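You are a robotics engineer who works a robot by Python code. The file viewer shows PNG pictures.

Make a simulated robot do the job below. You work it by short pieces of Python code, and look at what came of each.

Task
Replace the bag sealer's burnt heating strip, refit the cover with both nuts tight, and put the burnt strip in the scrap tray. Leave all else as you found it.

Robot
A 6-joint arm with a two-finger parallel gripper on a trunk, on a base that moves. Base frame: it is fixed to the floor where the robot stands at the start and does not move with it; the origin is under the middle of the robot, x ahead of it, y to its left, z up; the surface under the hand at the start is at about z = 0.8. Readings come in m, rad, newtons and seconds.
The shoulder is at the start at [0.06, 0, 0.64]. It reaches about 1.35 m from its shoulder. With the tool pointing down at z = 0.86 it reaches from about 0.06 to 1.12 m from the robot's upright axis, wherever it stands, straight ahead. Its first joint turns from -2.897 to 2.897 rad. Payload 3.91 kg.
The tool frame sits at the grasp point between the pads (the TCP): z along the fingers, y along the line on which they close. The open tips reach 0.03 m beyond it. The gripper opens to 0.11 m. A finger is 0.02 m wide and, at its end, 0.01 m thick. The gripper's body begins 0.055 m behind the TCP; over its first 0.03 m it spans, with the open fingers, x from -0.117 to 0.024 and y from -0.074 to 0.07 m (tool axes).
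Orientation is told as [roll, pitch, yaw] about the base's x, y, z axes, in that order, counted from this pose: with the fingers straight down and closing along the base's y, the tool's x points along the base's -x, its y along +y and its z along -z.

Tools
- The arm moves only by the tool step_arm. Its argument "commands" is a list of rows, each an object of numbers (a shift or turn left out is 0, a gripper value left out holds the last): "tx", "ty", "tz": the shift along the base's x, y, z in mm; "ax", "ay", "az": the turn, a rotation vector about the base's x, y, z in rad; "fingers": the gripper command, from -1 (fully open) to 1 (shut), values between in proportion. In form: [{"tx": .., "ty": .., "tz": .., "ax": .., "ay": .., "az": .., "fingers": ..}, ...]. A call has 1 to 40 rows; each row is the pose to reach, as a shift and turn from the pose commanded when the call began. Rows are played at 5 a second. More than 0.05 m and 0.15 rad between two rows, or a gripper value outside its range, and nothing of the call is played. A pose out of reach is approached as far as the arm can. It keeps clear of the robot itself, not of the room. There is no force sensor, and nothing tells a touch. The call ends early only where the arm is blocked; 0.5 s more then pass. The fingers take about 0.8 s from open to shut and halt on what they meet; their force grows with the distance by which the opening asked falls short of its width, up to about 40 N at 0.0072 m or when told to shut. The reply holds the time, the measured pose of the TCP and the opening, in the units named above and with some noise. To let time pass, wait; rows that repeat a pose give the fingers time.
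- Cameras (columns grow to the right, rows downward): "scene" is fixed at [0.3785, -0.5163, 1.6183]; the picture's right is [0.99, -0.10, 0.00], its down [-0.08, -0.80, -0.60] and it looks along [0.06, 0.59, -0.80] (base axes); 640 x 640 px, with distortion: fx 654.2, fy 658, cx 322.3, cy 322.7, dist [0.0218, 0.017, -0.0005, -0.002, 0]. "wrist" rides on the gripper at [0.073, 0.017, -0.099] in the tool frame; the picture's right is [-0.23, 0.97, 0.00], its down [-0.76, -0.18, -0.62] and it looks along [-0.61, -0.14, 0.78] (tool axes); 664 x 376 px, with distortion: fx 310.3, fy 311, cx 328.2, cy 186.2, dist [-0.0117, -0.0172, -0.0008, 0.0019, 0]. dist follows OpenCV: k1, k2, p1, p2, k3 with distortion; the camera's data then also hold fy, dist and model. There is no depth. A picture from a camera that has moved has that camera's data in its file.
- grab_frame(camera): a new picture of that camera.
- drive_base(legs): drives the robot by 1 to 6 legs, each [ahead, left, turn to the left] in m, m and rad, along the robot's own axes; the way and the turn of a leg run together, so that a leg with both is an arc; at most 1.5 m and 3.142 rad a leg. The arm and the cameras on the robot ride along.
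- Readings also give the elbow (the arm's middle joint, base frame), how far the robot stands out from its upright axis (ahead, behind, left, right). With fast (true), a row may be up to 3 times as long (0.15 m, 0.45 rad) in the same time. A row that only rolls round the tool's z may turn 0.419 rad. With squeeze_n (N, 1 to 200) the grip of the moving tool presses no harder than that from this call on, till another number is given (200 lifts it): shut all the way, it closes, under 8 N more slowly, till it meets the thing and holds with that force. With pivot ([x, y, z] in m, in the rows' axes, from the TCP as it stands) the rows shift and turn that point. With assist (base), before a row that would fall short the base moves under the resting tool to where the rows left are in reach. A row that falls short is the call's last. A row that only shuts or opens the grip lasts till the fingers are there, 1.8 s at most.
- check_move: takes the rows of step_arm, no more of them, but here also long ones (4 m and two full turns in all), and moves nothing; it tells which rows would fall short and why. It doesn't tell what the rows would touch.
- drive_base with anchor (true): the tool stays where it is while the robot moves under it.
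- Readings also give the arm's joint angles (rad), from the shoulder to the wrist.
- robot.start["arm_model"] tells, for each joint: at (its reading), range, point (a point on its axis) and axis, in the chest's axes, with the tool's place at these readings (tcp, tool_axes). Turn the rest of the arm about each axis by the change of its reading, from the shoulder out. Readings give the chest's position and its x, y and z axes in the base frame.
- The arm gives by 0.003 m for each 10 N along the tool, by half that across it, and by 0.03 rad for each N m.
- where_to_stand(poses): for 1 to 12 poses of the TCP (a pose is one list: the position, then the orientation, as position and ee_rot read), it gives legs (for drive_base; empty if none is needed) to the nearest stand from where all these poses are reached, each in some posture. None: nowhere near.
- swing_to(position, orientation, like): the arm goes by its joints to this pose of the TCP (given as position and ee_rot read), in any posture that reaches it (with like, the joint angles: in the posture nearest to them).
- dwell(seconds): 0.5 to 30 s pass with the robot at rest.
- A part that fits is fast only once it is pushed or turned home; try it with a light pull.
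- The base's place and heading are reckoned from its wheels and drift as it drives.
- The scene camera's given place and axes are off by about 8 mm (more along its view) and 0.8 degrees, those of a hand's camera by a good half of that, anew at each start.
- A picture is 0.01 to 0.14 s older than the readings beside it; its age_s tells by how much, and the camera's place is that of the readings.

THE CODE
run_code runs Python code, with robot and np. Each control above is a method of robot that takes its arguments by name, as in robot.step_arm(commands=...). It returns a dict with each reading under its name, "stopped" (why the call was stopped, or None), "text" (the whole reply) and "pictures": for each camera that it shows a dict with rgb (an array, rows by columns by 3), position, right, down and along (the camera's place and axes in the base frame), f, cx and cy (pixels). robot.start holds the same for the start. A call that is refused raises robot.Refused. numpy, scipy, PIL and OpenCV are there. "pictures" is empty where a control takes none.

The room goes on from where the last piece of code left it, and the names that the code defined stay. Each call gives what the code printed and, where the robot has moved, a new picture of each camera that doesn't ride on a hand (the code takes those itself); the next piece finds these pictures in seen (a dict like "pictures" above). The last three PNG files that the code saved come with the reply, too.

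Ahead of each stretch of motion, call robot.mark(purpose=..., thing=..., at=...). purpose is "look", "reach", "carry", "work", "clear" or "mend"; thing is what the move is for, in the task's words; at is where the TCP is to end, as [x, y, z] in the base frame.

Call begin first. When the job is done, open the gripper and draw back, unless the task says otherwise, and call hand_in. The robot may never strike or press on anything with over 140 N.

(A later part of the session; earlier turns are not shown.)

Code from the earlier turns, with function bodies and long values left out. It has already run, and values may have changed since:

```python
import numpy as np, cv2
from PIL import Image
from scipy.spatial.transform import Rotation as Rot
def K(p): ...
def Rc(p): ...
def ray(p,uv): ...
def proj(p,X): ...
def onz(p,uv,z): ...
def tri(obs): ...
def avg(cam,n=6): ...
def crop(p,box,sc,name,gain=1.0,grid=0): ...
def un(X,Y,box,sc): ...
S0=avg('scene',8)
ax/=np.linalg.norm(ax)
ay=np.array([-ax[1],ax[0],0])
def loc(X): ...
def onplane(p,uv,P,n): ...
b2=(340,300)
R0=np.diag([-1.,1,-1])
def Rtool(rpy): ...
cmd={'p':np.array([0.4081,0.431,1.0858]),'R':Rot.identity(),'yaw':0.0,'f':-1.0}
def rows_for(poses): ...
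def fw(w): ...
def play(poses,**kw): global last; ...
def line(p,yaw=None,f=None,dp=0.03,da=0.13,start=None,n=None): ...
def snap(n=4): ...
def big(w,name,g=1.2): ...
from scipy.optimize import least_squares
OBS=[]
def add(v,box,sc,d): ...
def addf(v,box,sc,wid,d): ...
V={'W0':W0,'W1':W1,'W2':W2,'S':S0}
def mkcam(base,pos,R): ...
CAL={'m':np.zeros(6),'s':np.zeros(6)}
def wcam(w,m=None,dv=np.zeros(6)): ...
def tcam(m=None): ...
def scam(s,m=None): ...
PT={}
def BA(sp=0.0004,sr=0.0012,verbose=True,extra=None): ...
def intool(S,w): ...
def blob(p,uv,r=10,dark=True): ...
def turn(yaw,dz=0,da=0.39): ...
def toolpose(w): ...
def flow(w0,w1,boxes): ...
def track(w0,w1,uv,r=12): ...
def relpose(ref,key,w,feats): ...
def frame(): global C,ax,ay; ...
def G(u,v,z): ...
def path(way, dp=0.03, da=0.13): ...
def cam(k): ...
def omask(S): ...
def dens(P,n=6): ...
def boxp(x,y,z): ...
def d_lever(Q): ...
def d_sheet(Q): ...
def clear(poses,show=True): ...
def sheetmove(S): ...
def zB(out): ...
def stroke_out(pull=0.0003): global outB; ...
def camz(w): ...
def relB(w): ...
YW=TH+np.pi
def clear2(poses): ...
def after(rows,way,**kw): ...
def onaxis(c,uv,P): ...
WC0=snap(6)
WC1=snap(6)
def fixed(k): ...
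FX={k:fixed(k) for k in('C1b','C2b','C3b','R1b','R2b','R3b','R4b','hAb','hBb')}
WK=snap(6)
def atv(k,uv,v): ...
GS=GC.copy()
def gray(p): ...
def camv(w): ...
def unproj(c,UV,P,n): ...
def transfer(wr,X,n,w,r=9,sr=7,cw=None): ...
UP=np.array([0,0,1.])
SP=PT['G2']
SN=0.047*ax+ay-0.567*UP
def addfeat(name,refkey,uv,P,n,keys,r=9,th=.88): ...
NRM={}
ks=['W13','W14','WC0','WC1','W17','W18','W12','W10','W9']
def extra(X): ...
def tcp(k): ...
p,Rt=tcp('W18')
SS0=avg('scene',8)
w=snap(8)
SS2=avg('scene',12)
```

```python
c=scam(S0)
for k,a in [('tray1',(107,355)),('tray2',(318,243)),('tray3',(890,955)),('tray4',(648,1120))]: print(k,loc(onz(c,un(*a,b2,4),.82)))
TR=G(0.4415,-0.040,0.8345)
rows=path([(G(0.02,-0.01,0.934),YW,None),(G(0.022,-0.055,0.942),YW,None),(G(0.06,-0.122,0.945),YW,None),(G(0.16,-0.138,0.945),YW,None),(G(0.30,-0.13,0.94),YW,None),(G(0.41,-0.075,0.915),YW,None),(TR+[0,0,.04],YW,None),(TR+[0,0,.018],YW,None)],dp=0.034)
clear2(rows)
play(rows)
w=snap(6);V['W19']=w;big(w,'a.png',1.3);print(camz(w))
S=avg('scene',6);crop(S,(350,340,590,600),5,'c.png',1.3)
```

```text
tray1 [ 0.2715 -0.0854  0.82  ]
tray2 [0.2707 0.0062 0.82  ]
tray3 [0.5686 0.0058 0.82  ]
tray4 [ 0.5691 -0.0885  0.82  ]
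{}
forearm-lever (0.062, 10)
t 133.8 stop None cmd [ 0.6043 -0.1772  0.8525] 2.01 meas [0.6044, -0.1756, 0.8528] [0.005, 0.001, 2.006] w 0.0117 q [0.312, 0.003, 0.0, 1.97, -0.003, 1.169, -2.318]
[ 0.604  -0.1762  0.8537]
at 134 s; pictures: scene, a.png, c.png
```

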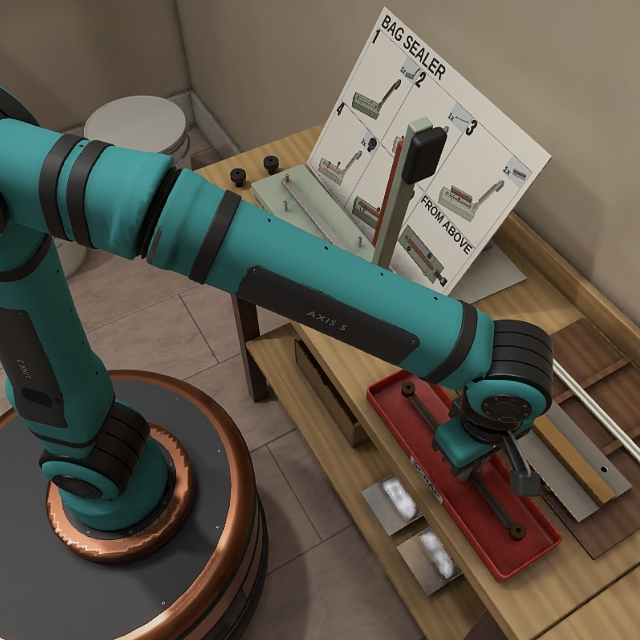

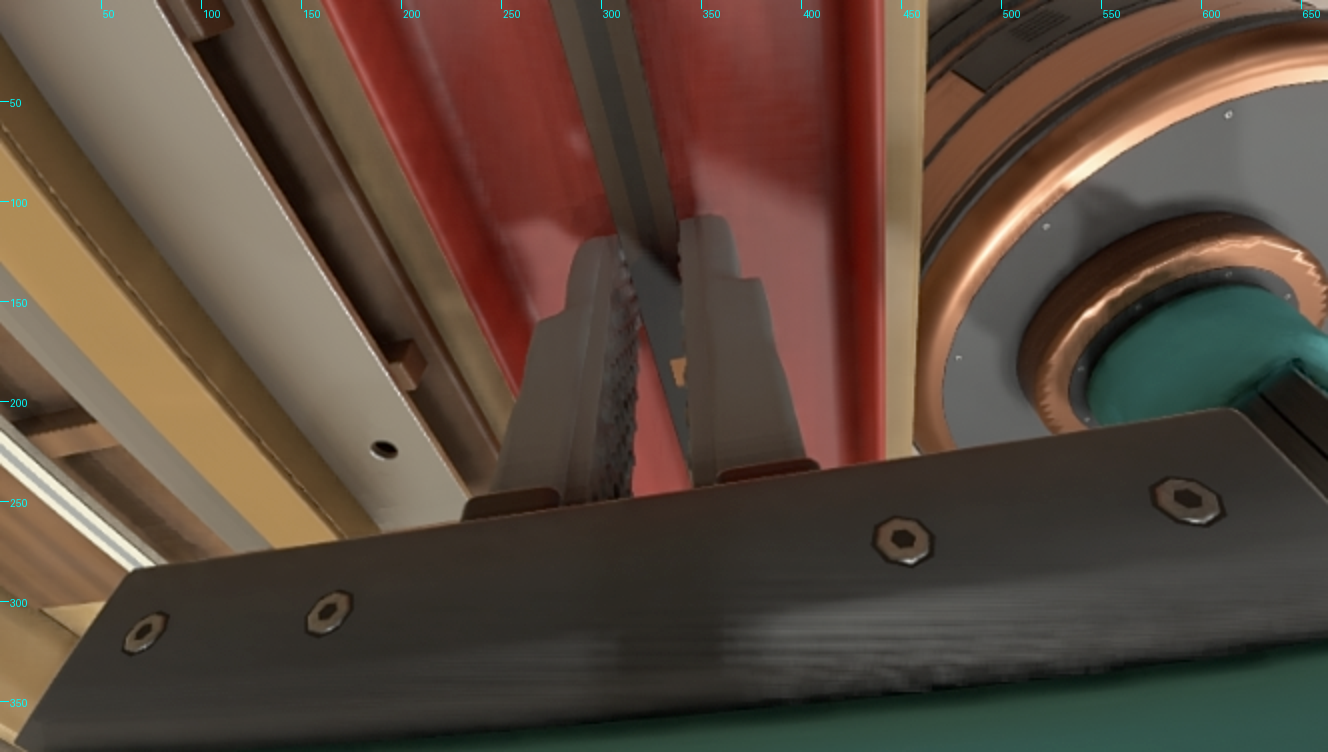

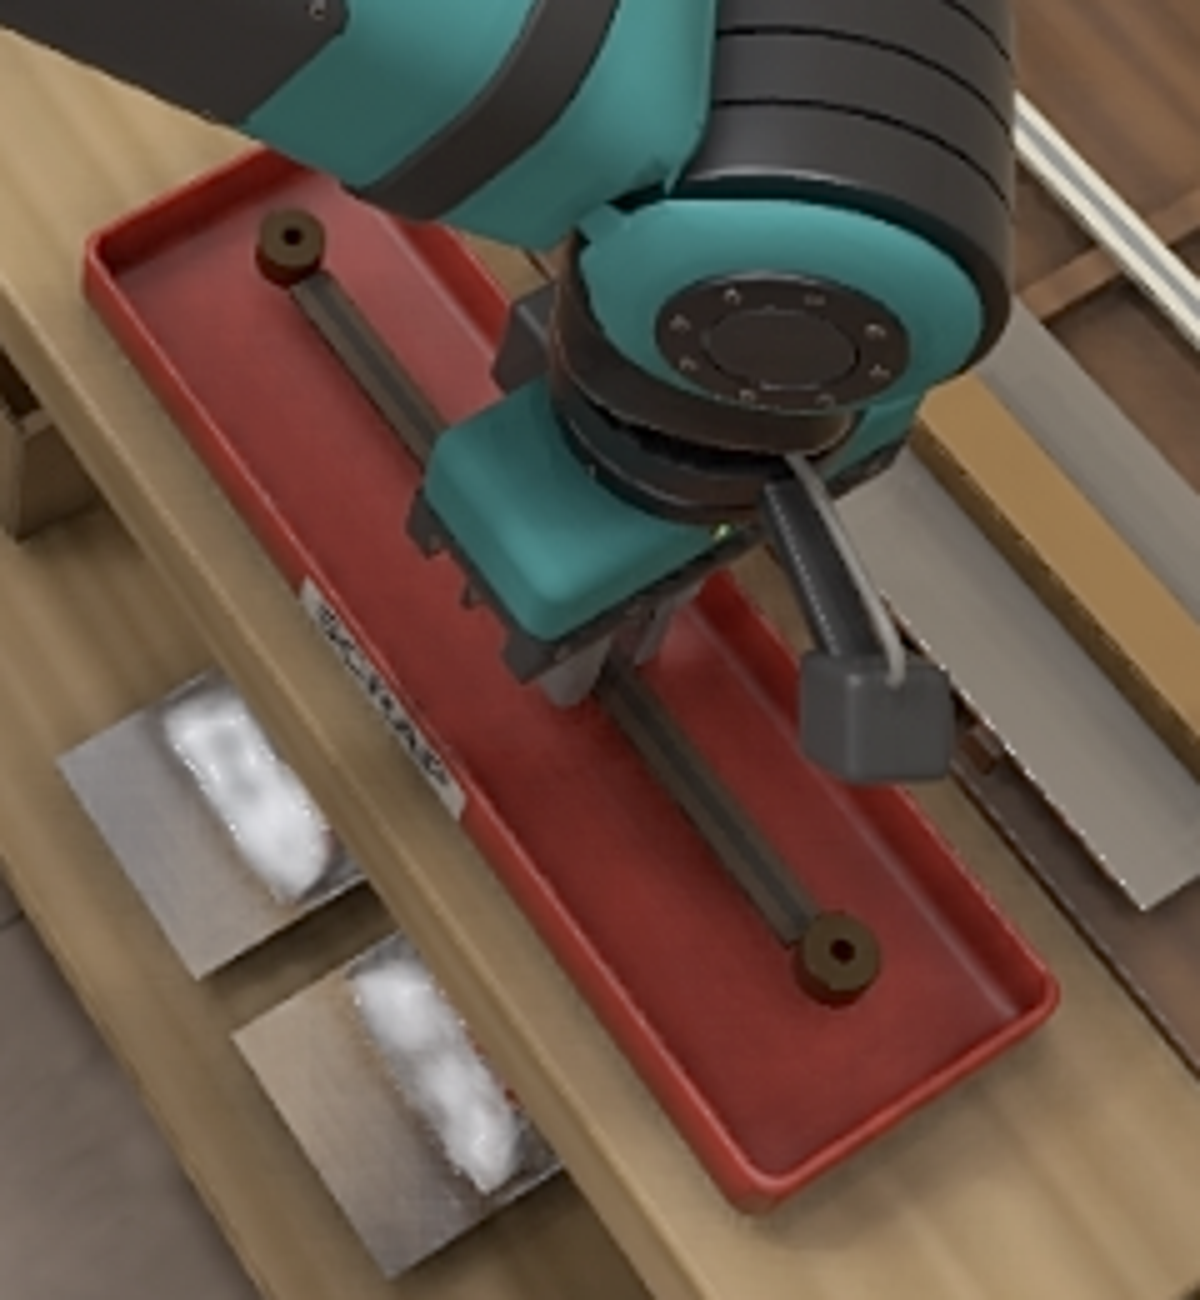

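```python
ST=S
play(line(TR+[0,0,.004],dp=0.008)+[(TR+[0,0,.0015],YW,1.),(TR,YW,1.)])
w=snap(4);print(camz(w))
def stripe(w,c,zt,guess,us,hw=0.0105,ref=None):
    # centre line of the strip from its cross profiles; guess: v(u)
    out=[];g=w['rgb'].astype(np.float32).mean(2)
    vv=np.arange(-hw,hw,0.0001)
    for u in us:
        prof=0
        for du in(-.002,-.001,0,.001,.002):
            P=np.array([G(u+du,guess(u)+x,zt) for x in vv]);m=proj(c,P).astype(np.float32)
            if m.min()<1 or m[:,0].max()>g.shape[1]-2 or m[:,1].max()>g.shape[0]-2: prof=None;break
            prof=prof+cv2.remap(g,m[None,:,0],m[None,:,1],cv2.INTER_CUBIC)[0]/5
        if prof is None: continue
        d=np.gradient(cv2.GaussianBlur(prof[None],(0,0),3)[0]);n=len(vv);k=19
        sc=np.array([-d[i-k]+d[i+k] if 45<i<n-45 else -1 for i in range(n)]);sc2=np.array([prof[i-42]+prof[i+42]-2*prof[i] if 45<i<n-45 else -1 for i in range(n)])
        i=int(np.argmax(sc*(sc2>0)));a=d[i-k-10:i-k+10];b=d[i+k-10:i+k+10]
        if sc2[i]<20: continue
        wa=np.clip(-a,0,None)**2;wb=np.clip(b,0,None)**2
        va=(wa*vv[i-k-10:i-k+10]).sum()/wa.sum();vb=(wb*vv[i+k-10:i+k+10]).sum()/wb.sum()
        out.append((u,guess(u)+(va+vb)/2,vb-va))
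    return np.array(out)
V['WK']=WK
for k,us in(('W15',np.arange(.42,.55,.01)),('W16',np.arange(.42,.55,.01)),('WK',np.arange(.42,.55,.01))):
    o=stripe(V[k],cam(k),.8212,lambda u:.169,us);pf=np.polyfit(o[:,0]-.485,o[:,1],1);print(k,len(o),pf.round(4),np.std(o[:,1]-np.polyval(pf,o[:,0]-.485)).round(5),o[:,2].mean().round(4))
o=stripe(S0,scam(S0),.8212,lambda u:.169,np.arange(.37,.53,.01));pf=np.polyfit(o[:,0]-.485,o[:,1],1);print('S',len(o),pf.round(4))
print(loc(PT['eyeL']))
c=scam(S0)
for S_,Z,tcpz in((ST,None,V['W19']['cmd'][0]),(SS2,None,V['WS2']['cmd'][0])):
    for k in('pin1','pin2'):
        P=np.r_[PT[k][:2],0.881]-GS+tcpz;pr=proj(c,P)[0];b=blob(S_,pr,4)[0];print(k,pr.round(2),b.round(2),(loc(onz(c,b,P[2]))-loc(P)).round(4))
print(blob(S0,(543.8,348.3),4),loc(onz(c,blob(S0,(543.8,348.3),4)[0],.8293)))
```

```text
t 135.0 stop None cmd [ 0.6043 -0.1772  0.8345] 2.01 meas [0.6044, -0.1768, 0.835] [0.005, 0.001, 2.006] w 0.0117 q [0.314, 0.014, 0.0, 1.993, -0.003, 1.134, -2.32]
[ 0.6038 -0.1776  0.8346]
W15 13 [-0.0014  0.1687] 2e-05 0.0042
W16 14 [-0.0014  0.1671] 3e-05 0.0041
code55:21: RuntimeWarning: invalid value encountered in scalar divide
  va=(wa*vv[i-k-10:i-k+10]).sum()/wa.sum();vb=(wb*vv[i+k-10:i+k+10]).sum()/wb.sum()
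WK 12 [nan nan] nan nan
S 16 [-0.0028  0.1691]
[0.35   0.1698 0.8295]
pin1 [407.97 388.04] [408.02 386.72] [-0.0017  0.0013  0.    ]
pin2 [517.39 530.52] [518.   529.71] [-0.0004  0.0013  0.    ]
pin1 [286.37 167.28] [284.68 167.7 ] [-0.0005 -0.0029  0.    ]
pin2 [360.39 256.05] [360.41 256.05] [0.0001 0.     0.    ]
(array([543.92252975, 348.26370926]), np.float64(9.001164144353899)) [0.3498 0.1702 0.8293]
at 135 s; pictures: scene
```

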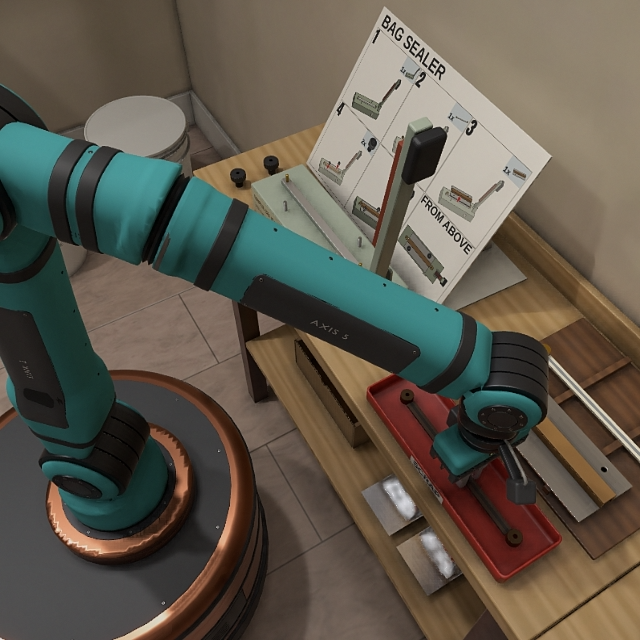

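```python
GN=G(0.4846,0.1688,0.8483);YN=YW-0.002
r1=[(TR+[0,0,.0005],YW,fw(.018)),(TR+[0,0,.001],YW,fw(.026))]
r2=after(r1,[(TR+[0,0,.025],YW,None),(G(0.45,-0.015,0.89),YW,None),(G(0.472,0.08,0.905),YN,None),(G(0.483,0.155,0.89),YN,None),(GN+[0,0,.018],YN,fw(.024))],dp=0.03)
clear2(r1+r2+[(GN,YN,1)])
robot.mark(purpose='clear',thing='burnt heating strip',at=(TR+[0,0,.025]).tolist())
play(r1+r2[:1])
robot.mark(purpose='reach',thing='new heating strip',at=GN.tolist())
play(r2[1:])
w=snap(6);V['W20']=w;big(w,'a.png',1.2);print(camz(w))
o=stripe(w,wcam(w),.8212,lambda u:.169,np.arange(.41,.54,.01));o=o[~np.isnan(o[:,1])];pf=np.polyfit(o[:,0]-.485,o[:,1],1);print(len(o),pf.round(4),o.round(4))
```

```text
{}
forearm-lever (0.038, 11)
t 136.6 stop None cmd [ 0.6043 -0.1772  0.8576] 2.01 meas [0.6048, -0.1774, 0.8575] [0.005, -0.001, 2.006] w 0.026 q [0.314, 0.002, 0.0, 1.963, -0.003, 1.18, -2.32]
t 139.0 stop None cmd [ 0.8116 -0.1276  0.8663] 2.008 meas [0.8126, -0.1267, 0.8664] [0.003, 0.002, 2.006] w 0.0237 q [0.166, 0.304, 0.0, 1.564, -0.003, 1.271, -2.171]
[ 0.8109 -0.128   0.8655]
13 [-0.0013  0.1686] [[0.41   0.1687 0.0041]
 [0.42   0.1687 0.0042]
 [0.43   0.1686 0.0042]
 [0.44   0.1687 0.0042]
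 [0.45   0.1686 0.0042]
 [0.46   0.1686 0.0042]
 [0.47   0.1685 0.0042]
 [0.48   0.1686 0.0041]
 [0.49   0.1685 0.0042]
 [0.5    0.1685 0.0042]
 [0.51   0.1685 0.0041]
 [0.52   0.1685 0.0042]
 [0.53   0.1685 0.0042]]
at 139 s; pictures: scene, a.png
```

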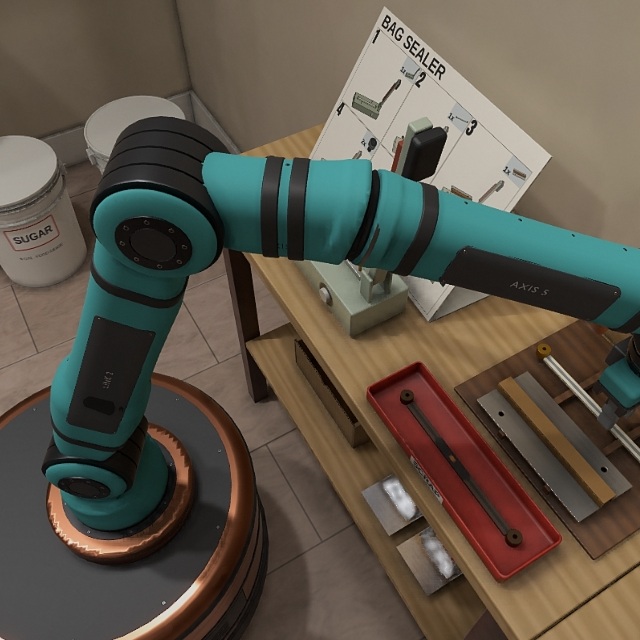

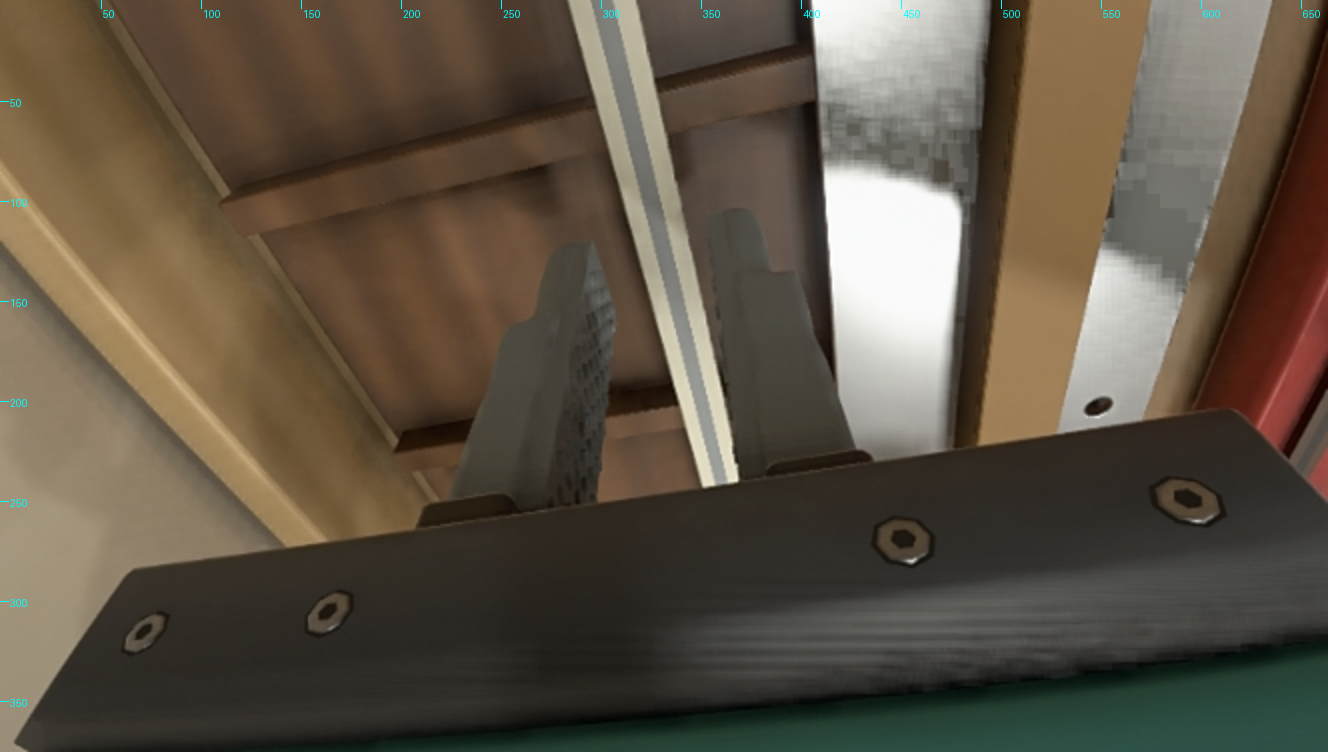

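```python
GN=G(0.4846,0.1686,0.8479)
play(line(GN,dp=0.007)+[(GN,YN,fw(.018)),(GN,YN,1.0)])
WN0=snap(6);print(camz(WN0))
robot.mark(purpose='carry',thing='new heating strip',at=GS.tolist())
play(line(GN+[0,0,.02],dp=0.01))
WN1=snap(6);print(camz(WN1))
crop(WN1,(180,0,420,250),5,'a.png',1.2,grid=10)
def inhand(w,zt=0.0268,sign=1):
    # stripe centre and both edges in the tool frame at several x
    c=tcam();g=w['rgb'].astype(np.float32).mean(2);yy=np.arange(-.009,.009,.00005);out=[]
    for x in(.052,.045,.038,.03,.022,.016):
        prof=0
        for dx in(-.002,-.001,0,.001,.002):
            m=proj(c,np.c_[0*yy+x+dx,yy,0*yy+zt]).astype(np.float32);prof=prof+cv2.remap(g,m[None,:,0],m[None,:,1],cv2.INTER_CUBIC)[0]/5
        d=np.abs(np.gradient(cv2.GaussianBlur(prof[None],(0,0),4)[0]));row=[x]
        for y0 in(-.0065,-.0021,.0021,.0065):
            s=np.abs(yy-y0)<.0009;wt=d[s]**3;row.append((wt*yy[s]).sum()/wt.sum())
        out.append(row)
    return np.array(out)*1000
print(inhand(V['WS2']).round(2));print(inhand(WN1).round(2))
```

```text
t 140.9 stop None cmd [ 0.8114 -0.1276  0.8479] 2.008 meas [0.8117, -0.127, 0.8475] [0.005, 0.001, 2.006] w 0.0116 q [0.168, 0.312, 0.0, 1.587, -0.002, 1.243, -2.173]
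[ 0.8116 -0.1285  0.8469]
t 141.8 stop None cmd [ 0.8114 -0.1276  0.8679] 2.008 meas [0.8112, -0.1273, 0.8687] [0.005, 0.001, 2.006] w 0.0116 q [0.166, 0.304, 0.0, 1.56, -0.002, 1.276, -2.173]
[ 0.8112 -0.1272  0.8668]
[[52.   -6.64 -2.24  2.09  6.5 ]
 [45.   -6.64 -2.34  1.88  6.52]
 [38.   -6.56 -2.3   1.94  6.51]
 [30.   -6.55 -2.27  1.98  6.49]
 [22.   -6.5  -2.18  1.97  6.58]
 [16.   -6.54 -2.22  2.06  6.53]]
[[52.   -6.66 -2.36  1.91  6.27]
 [45.   -6.64 -2.34  1.84  6.29]
 [38.   -6.62 -2.36  1.9   6.36]
 [30.   -6.6  -2.32  1.93  6.35]
 [22.   -6.59 -2.28  1.89  6.37]
 [16.   -6.57 -2.29  1.96  6.33]]
at 142 s; pictures: scene, a.png
```

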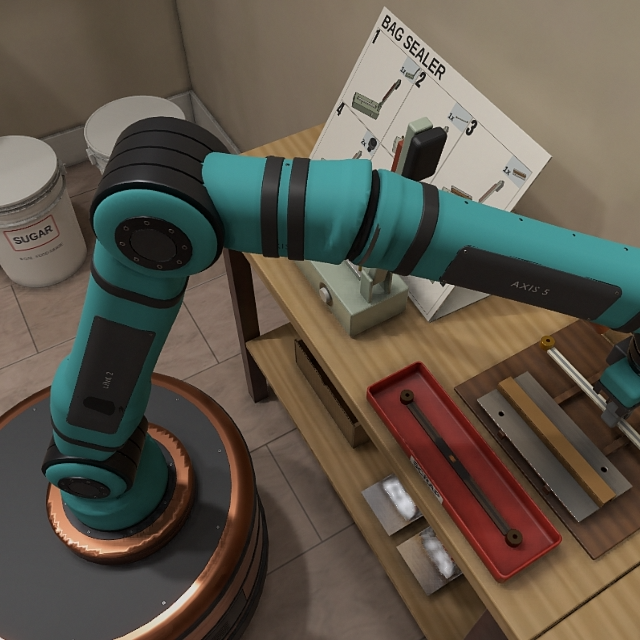

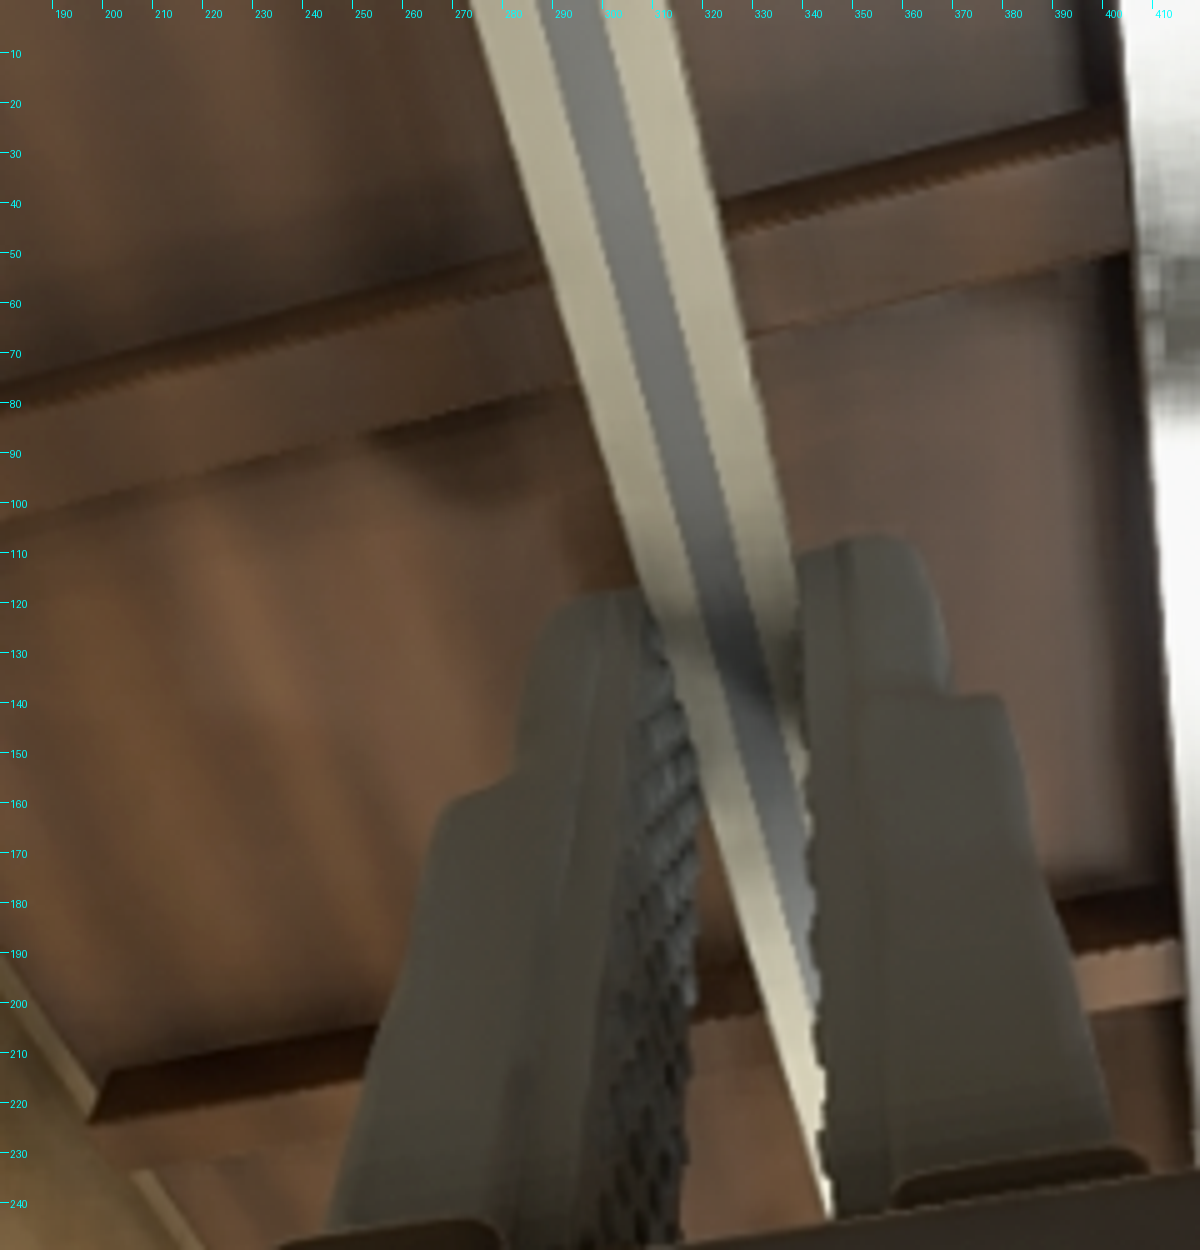

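```python
HV=GS+[0,0,.018]
rows=path([(G(0.482,0.14,0.895),YN,None),(G(0.47,0.03,0.92),YW,None),(G(0.42,-0.085,0.938),YW,None),(G(0.3,-0.133,0.945),YW,None),(G(0.16,-0.138,0.945),YW,None),(G(0.06,-0.122,0.945),YW,None),(G(0.022,-0.055,0.942),YW,None),(G(0.02,-0.008,0.934),YW,None),(HV+[0,0,.005],YW,None)],dp=0.034)+[(HV,YW,1.)]
clear2(rows)
play(rows)
w=snap(8);V['WN2']=w;print(camz(w))
crop(w,(180,0,420,250),5,'b.png',1.3,grid=10)
SN2=avg('scene',12);crop(SN2,(270,155,380,285),10,'c.png',1.5)
print(inhand(w).round(2))
print('scene',flow(SS2,SN2,[(352,250,369,268),(280,162,288,177),(304,188,312,198),(338,175,360,197),(330,165,341,177)]))
print(blob(SS2,(360.4,256),4),blob(SN2,(360.4,256),4))
print('wrist',flow(V['WS2'],w,[(218,18,250,50),(195,165,245,215),(40,0,125,60),(135,85,200,150),(396,205,414,228)]))
```

```text
{}
forearm-lever (0.046, 0)
t 147.6 stop None cmd [0.4618 0.2216 0.918 ] 2.01 meas [0.4619, 0.224, 0.9183] [0.005, 0.001, 2.006] w 0.0116 q [-0.508, -0.213, 0.0, 2.058, 0.0, 1.3, -1.497]
[0.4625 0.223  0.9187]
[[52.   -6.6  -2.35  1.93  6.27]
 [45.   -6.55 -2.34  1.85  6.31]
 [38.   -6.53 -2.36  1.9   6.27]
 [30.   -6.54 -2.32  1.94  6.3 ]
 [22.   -6.56 -2.28  1.89  6.39]
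 [16.   -6.52 -2.28  1.98  6.45]]
scene [(1.86, 0.56, 0.622), (0.55, -1.2, 0.917), (-0.15, -1.22, 0.916), (-0.11, -1.82, 0.979), (-0.35, -1.21, 0.964)]
(array([360.41185607, 256.0528087 ]), np.float64(9.175771971496438)) (array([360.8087342 , 254.94253817]), np.float64(9.200906344410875))
wrist [(1.51, -5.46, 0.941), (1.19, -2.99, 0.997), (1.71, -4.8, 0.997), (1.27, -3.69, 0.993), (1.63, -1.92, 0.965)]
at 148 s; pictures: scene, b.png, c.png
```

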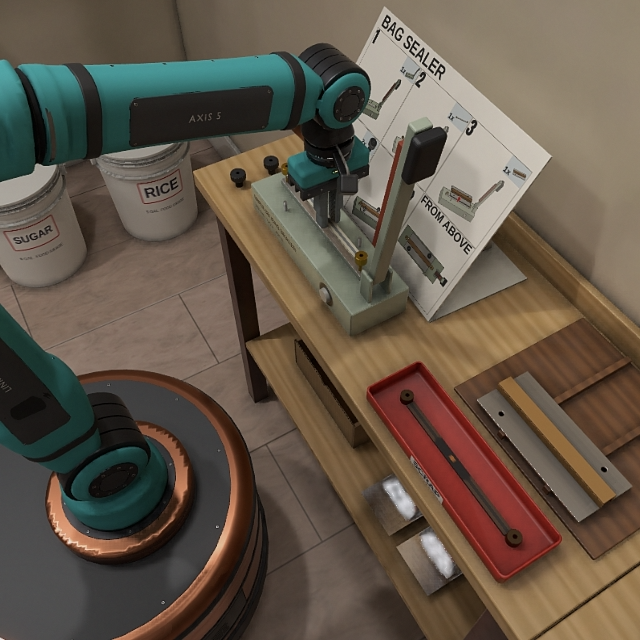

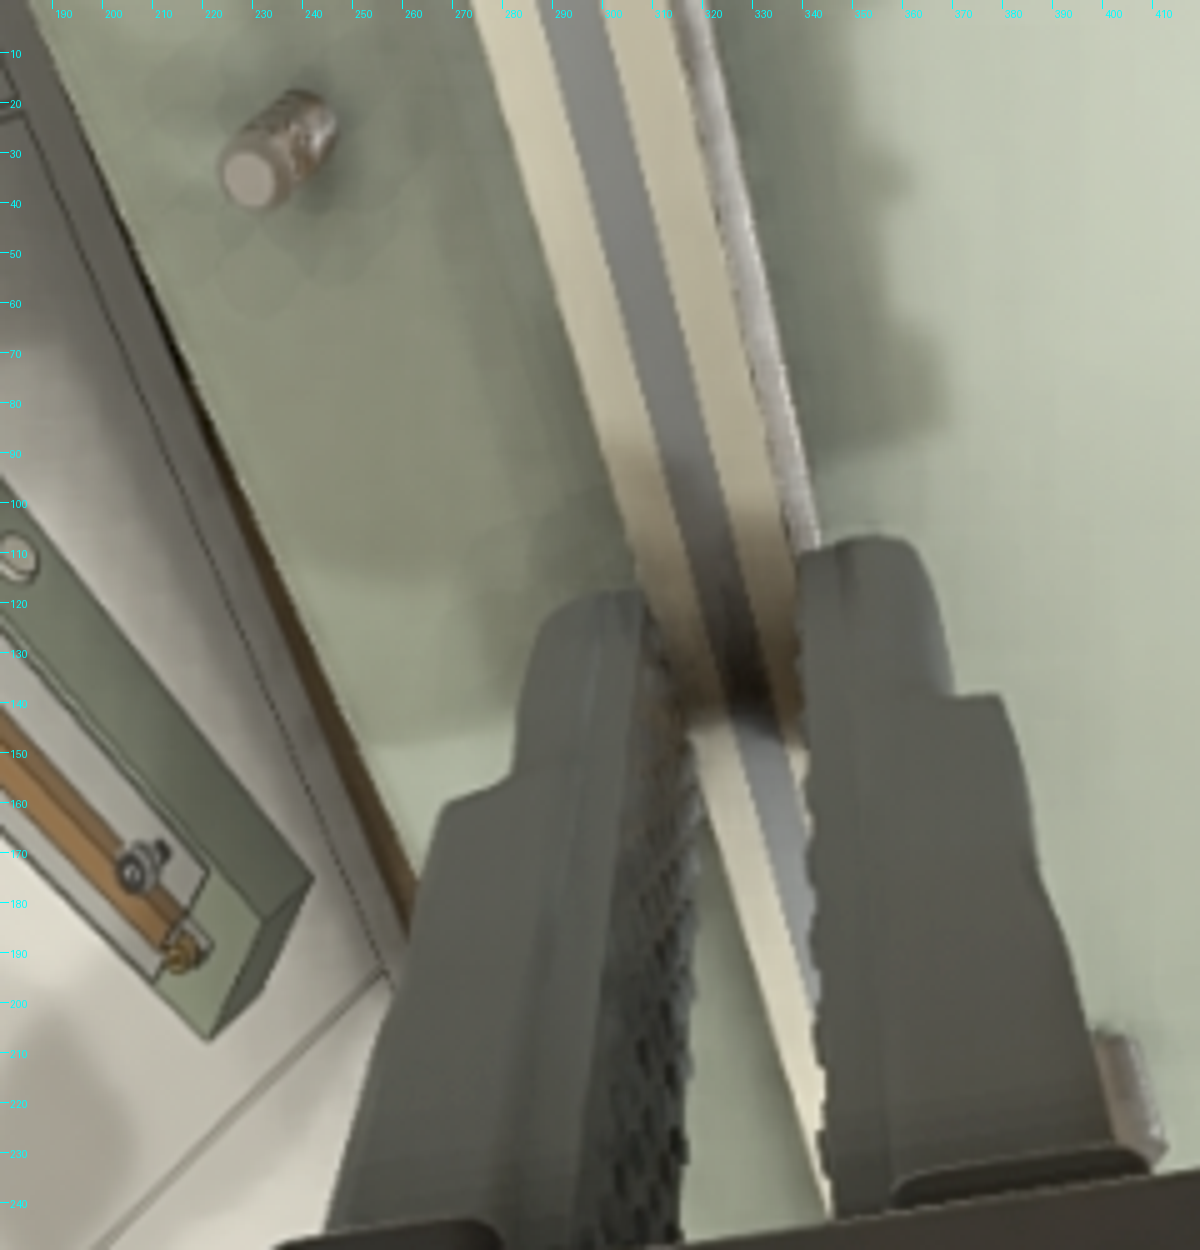

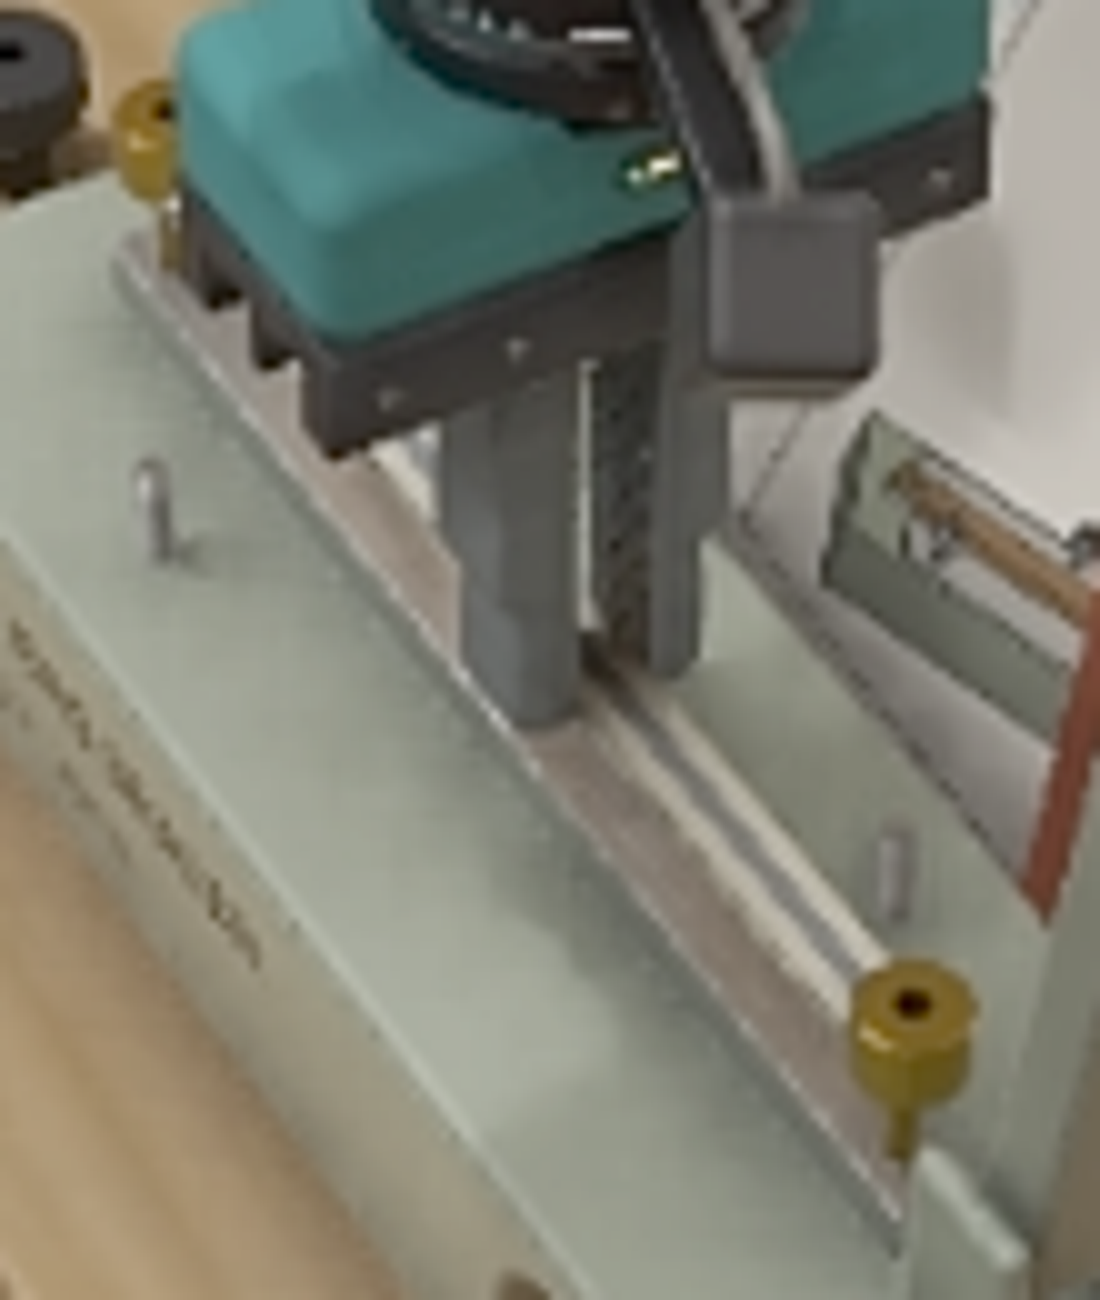

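```python
def localize(w,refs=('W17','W18','W14','WC0'),names=None,verbose=False):
    dv=np.zeros(6);names=names or [k for k in NRM if k!='mark']
    for it in range(2):
        cw=wcam(w,dv=dv);X=[];U=[];N=[]
        for k in names:
            best=(None,0)
            rs=[r for r in refs if any(o[0]==r and o[1]==k for o in OBS)]
            for r_ in rs:
                q,cc=transfer(V[r_],PT[k],NRM[k][1],w,NRM[k][2],sr=9 if it==0 else 3,cw=cw)
                if cc>best[1]:
                    ob=[o[2] for o in OBS if o[0]==r_ and o[1]==k][0];best=(q+0*(ob-proj(cam(r_),PT[k])[0]),cc)
            if best[1]>(.8 if k.startswith('stud') else .9): X.append(PT[k]);U.append(best[0]);N.append(k)
        wt=np.array([2. if k.startswith('stud') else 1. for k in N])[:,None]
        f=lambda d:np.r_[((proj(wcam(w,dv=d),X)-U)*wt).ravel()/.2,d[:3]/.0012,d[3:]/.003]
        r=least_squares(f,dv,x_scale=.001,loss='soft_l1',f_scale=1.5);dv=r.x
    p,Rt=toolpose(w);Rt=Rot.from_rotvec(dv[3:]).as_matrix()@Rt;w['dv']=dv;w['pose']=(p+dv[:3],Rt)
    e=proj(wcam(w,dv=dv),X)-U
    print(len(N),'rms',np.sqrt((e**2).mean()).round(2),'pos',loc(p+dv[:3]),'-cmd',(p+dv[:3]-w['cmd'][0]).round(4),'rot',(Rot.from_matrix(Rt@R0).as_euler('xyz')-[0,0,w['cmd'][1]]).round(4),N if verbose else '')
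    return w['pose']
for k in('WS0','WS1','WS2','WN2'): print(k,end=' ');localize(V[k],verbose=True)
p,Rt=V['WS0']['pose'];EY=[Rt.T@(np.r_[PT[k][:2],.881]-p) for k in('pin1','pin2')];print(EY)
def eyes(w,E=None):
    p,Rt=w['pose'];return [p+Rt@e for e in (E or EY)]
for k in('WS1','WS2','WN2'): print(k,[loc(e) for e in eyes(V[k])])
c=scam(S0)
for k,S_ in(('WS2',SS2),('WN2',SN2)):
    e=eyes(V[k]);print(k,proj(c,e).round(2).tolist(),blob(S_,proj(c,e[1])[0],4)[0].round(2))
ims=[cv2.resize((255*(S_['rgb'][160:180,278:294]/255.)**.6).astype(np.uint8),(480,600),interpolation=cv2.INTER_CUBIC) for S_ in(SS2,SN2)]
Image.fromarray(np.hstack(ims)).save('a.png')
```

```text
WS0 10 rms 0.05 pos [1.960e-02 5.000e-04 8.997e-01] -cmd [-0.      0.0004 -0.0003] rot [ 0.0062 -0.0008 -0.0022] ['F0', 'F1', 'F2', 'F4', 'F5', 'F6', 'F7', 'F8', 'F10', 'studB']
WS1 10 rms 0.05 pos [ 0.0198 -0.      0.9037] -cmd [-0.0004 -0.0001 -0.0003] rot [ 0.0072 -0.0005 -0.0029] ['F0', 'F1', 'F2', 'F4', 'F5', 'F6', 'F7', 'F8', 'F10', 'studB']
WS2 11 rms 0.06 pos [2.030e-02 3.000e-04 9.175e-01] -cmd [ 0.0001 -0.0003 -0.0005] rot [ 0.0081 -0.0004 -0.0025] ['F0', 'F1', 'F2', 'F4', 'F5', 'F6', 'F7', 'F8', 'F9', 'F10', 'studB']
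WN2 11 rms 0.06 pos [0.0186 0.0013 0.9185] -cmd [0.0003 0.0016 0.0005] rot [ 0.0054  0.0003 -0.0029] ['F0', 'F1', 'F2', 'F4', 'F5', 'F6', 'F7', 'F8', 'F9', 'F10', 'studB']
[array([-0.1342907 ,  0.00058957,  0.01880129]), array([0.09508557, 0.00033848, 0.01860738])]
WS1 [array([-1.145e-01, -4.000e-04,  8.849e-01]), array([ 1.149e-01, -7.000e-04,  8.850e-01])]
WS2 [array([-1.140e-01, -2.000e-04,  8.988e-01]), array([ 1.153e-01, -4.000e-04,  8.989e-01])]
WN2 [array([-0.1157,  0.001 ,  0.8997]), array([1.137e-01, 6.000e-04, 8.999e-01])]
WS2 [[286.46, 167.67], [360.48, 256.48]] [360.41 256.05]
WN2 [[286.58, 166.44], [360.52, 255.01]] [360.81 254.94]
at 148 s; pictures: a.png
```

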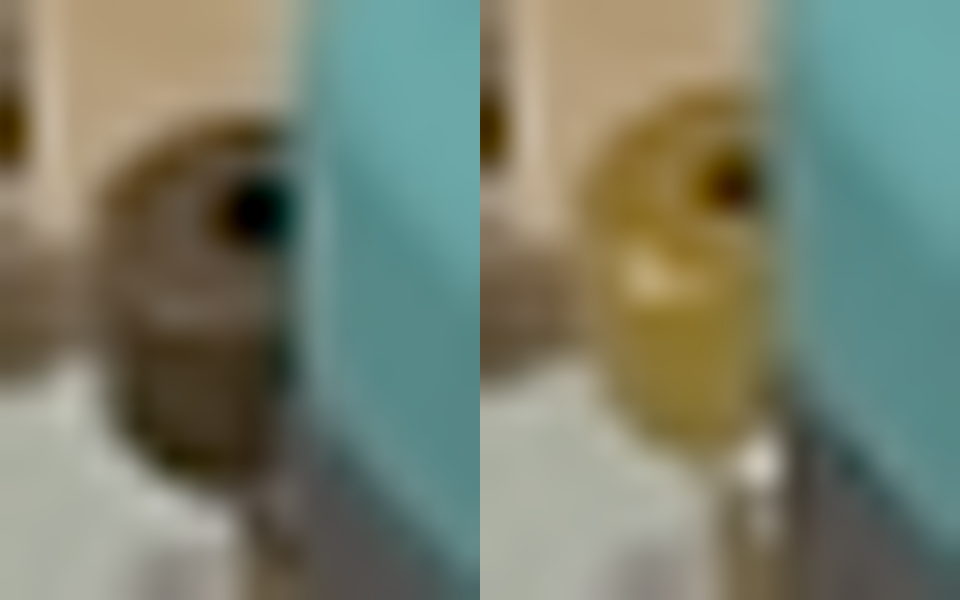

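```python
EN=[e+[0.0008,-0.00005,0] for e in EY]
def chk(E=EN):
    w=snap(6);localize(w);e=[loc(q) for q in eyes(w,E)]
    print('err mm L',((e[0]-loc(PT['pin1']))*1000)[:2].round(2),'R',((e[1]-loc(PT['pin2']))*1000)[:2].round(2),'top z',e[0][2],e[1][2]);return w
play([(cmd['p']+0.0002*ax-0.0009*ay+[0,0,-.003],YW+0.001,1.)])
w=chk()
```

```text
t 148.2 stop None cmd [0.4611 0.2211 0.915 ] 2.011 meas [0.461, 0.2235, 0.9164] [0.005, 0.001, 2.006] w 0.0116 q [-0.506, -0.213, 0.0, 2.063, 0.0, 1.295, -1.499]
11 rms 0.06 pos [1.95e-02 5.00e-04 9.16e-01] -cmd [0.0007 0.0011 0.001 ] rot [ 0.0056 -0.0006 -0.003 ] 
err mm L [0.7 0.1] R [0.8 0.1] top z 0.8973 0.8973
at 148 s; pictures: scene
```

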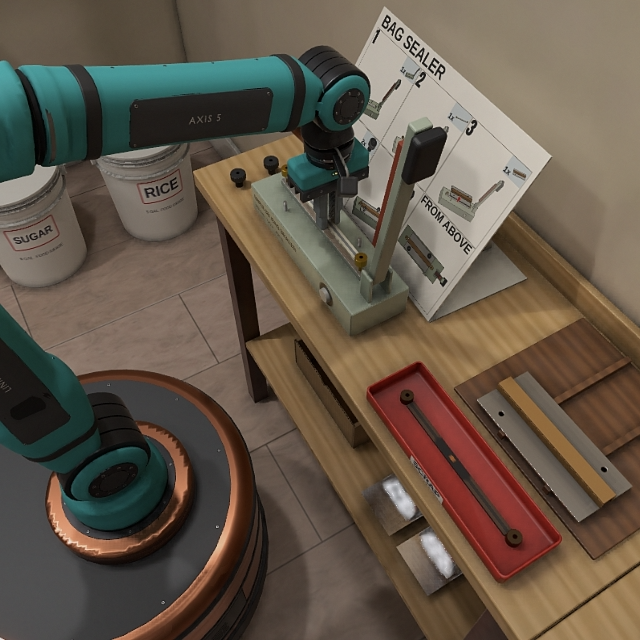

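```python
print(loc(cmd['p']))
robot.mark(purpose='work',thing='new heating strip',at=GS.tolist())
p1=cmd['p']-0.0009*ax+0.0001*ay
play([(p1+[0,0,-.001],cmd['yaw'],1.),(p1+[0,0,-.003],cmd['yaw'],1.),(p1+[0,0,-.0055],cmd['yaw'],1.)])
w=chk();print(inhand(w)[[0,3,5]].round(2))
S=avg('scene',8);crop(S,(270,155,380,285),10,'c.png',1.5)
```

```text
[ 2.02e-02 -5.00e-04  9.15e-01]
t 149.2 stop None cmd [0.4608 0.2219 0.9095] 2.011 meas [0.4611, 0.2233, 0.9103] [0.005, 0.001, 2.006] w 0.0116 q [-0.508, -0.211, 0.0, 2.073, 0.0, 1.285, -1.499]
11 rms 0.07 pos [1.930e-02 1.000e-04 9.101e-01] -cmd [0.0005 0.0002 0.0006] rot [ 0.0037 -0.0002 -0.0037] 
err mm L [ 0.5 -0.2] R [ 0.6 -0.4] top z 0.8913 0.8915
[[52.   -6.61 -2.35  1.93  7.19]
 [30.   -6.55 -2.32  1.94  7.1 ]
 [16.   -6.58 -2.28  1.97  6.33]]
at 149 s; pictures: scene, c.png
```

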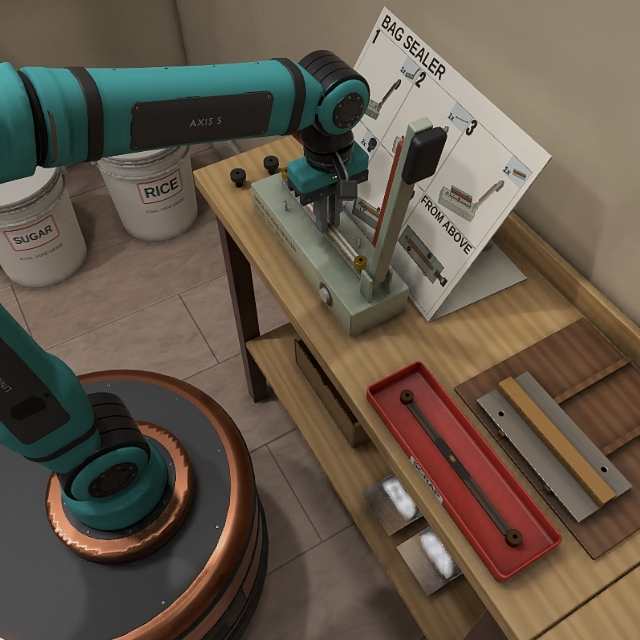

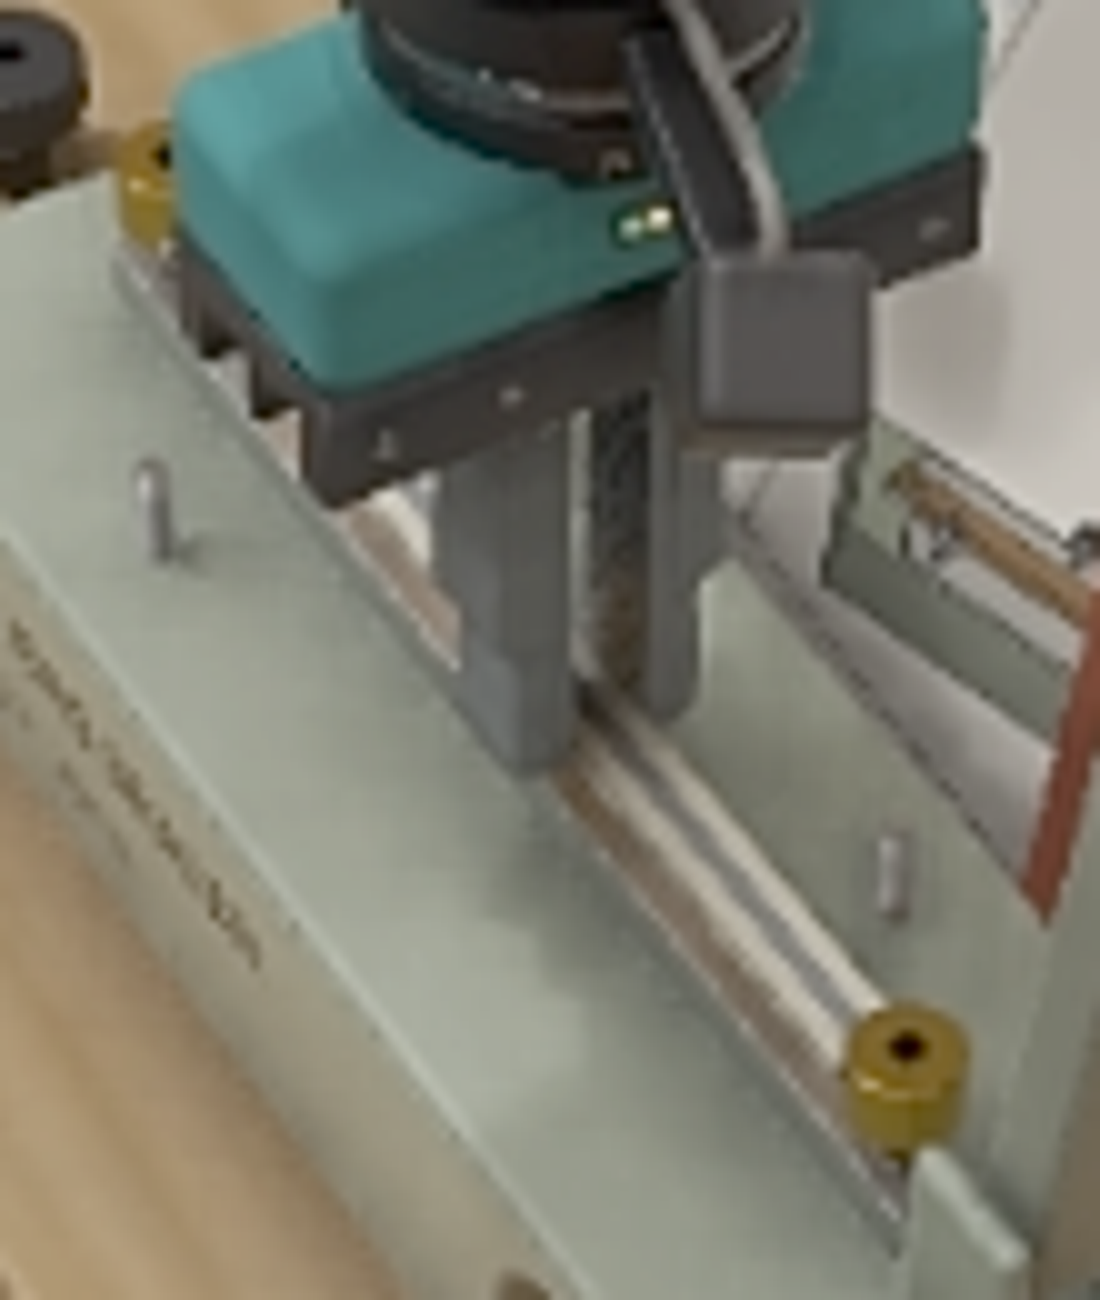

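```python
p1=cmd['p']-0.0003*ax+0.0002*ay;p1[2]=0.8975
play(line(p1,dp=0.003))
w=chk();print(inhand(w)[[0,3,5]].round(2))
S=avg('scene',8);crop(S,(270,160,380,285),10,'c.png',1.5)
crop(w,(180,0,420,250),5,'b.png',1.3,grid=10)
```

```text
t 150.4 stop None cmd [0.4609 0.2223 0.8975] 2.011 meas [0.4613, 0.2228, 0.9002] [0.003, 0.001, 2.006] w 0.0116 q [-0.508, -0.208, 0.0, 2.089, 0.0, 1.262, -1.499]
10 rms 0.09 pos [ 1.890e-02 -3.000e-04  8.997e-01] -cmd [-0.      0.0001  0.0022] rot [ 0.0035 -0.0006 -0.0035] 
err mm L [ 0.1 -0.6] R [ 0.2 -0.7] top z 0.881 0.881
[[52.   -6.67 -2.35  1.94  6.37]
 [30.   -6.66 -2.32  1.94  6.33]
 [16.   -6.7  -2.28  1.98  6.31]]
at 150 s; pictures: scene, c.png, b.png
```

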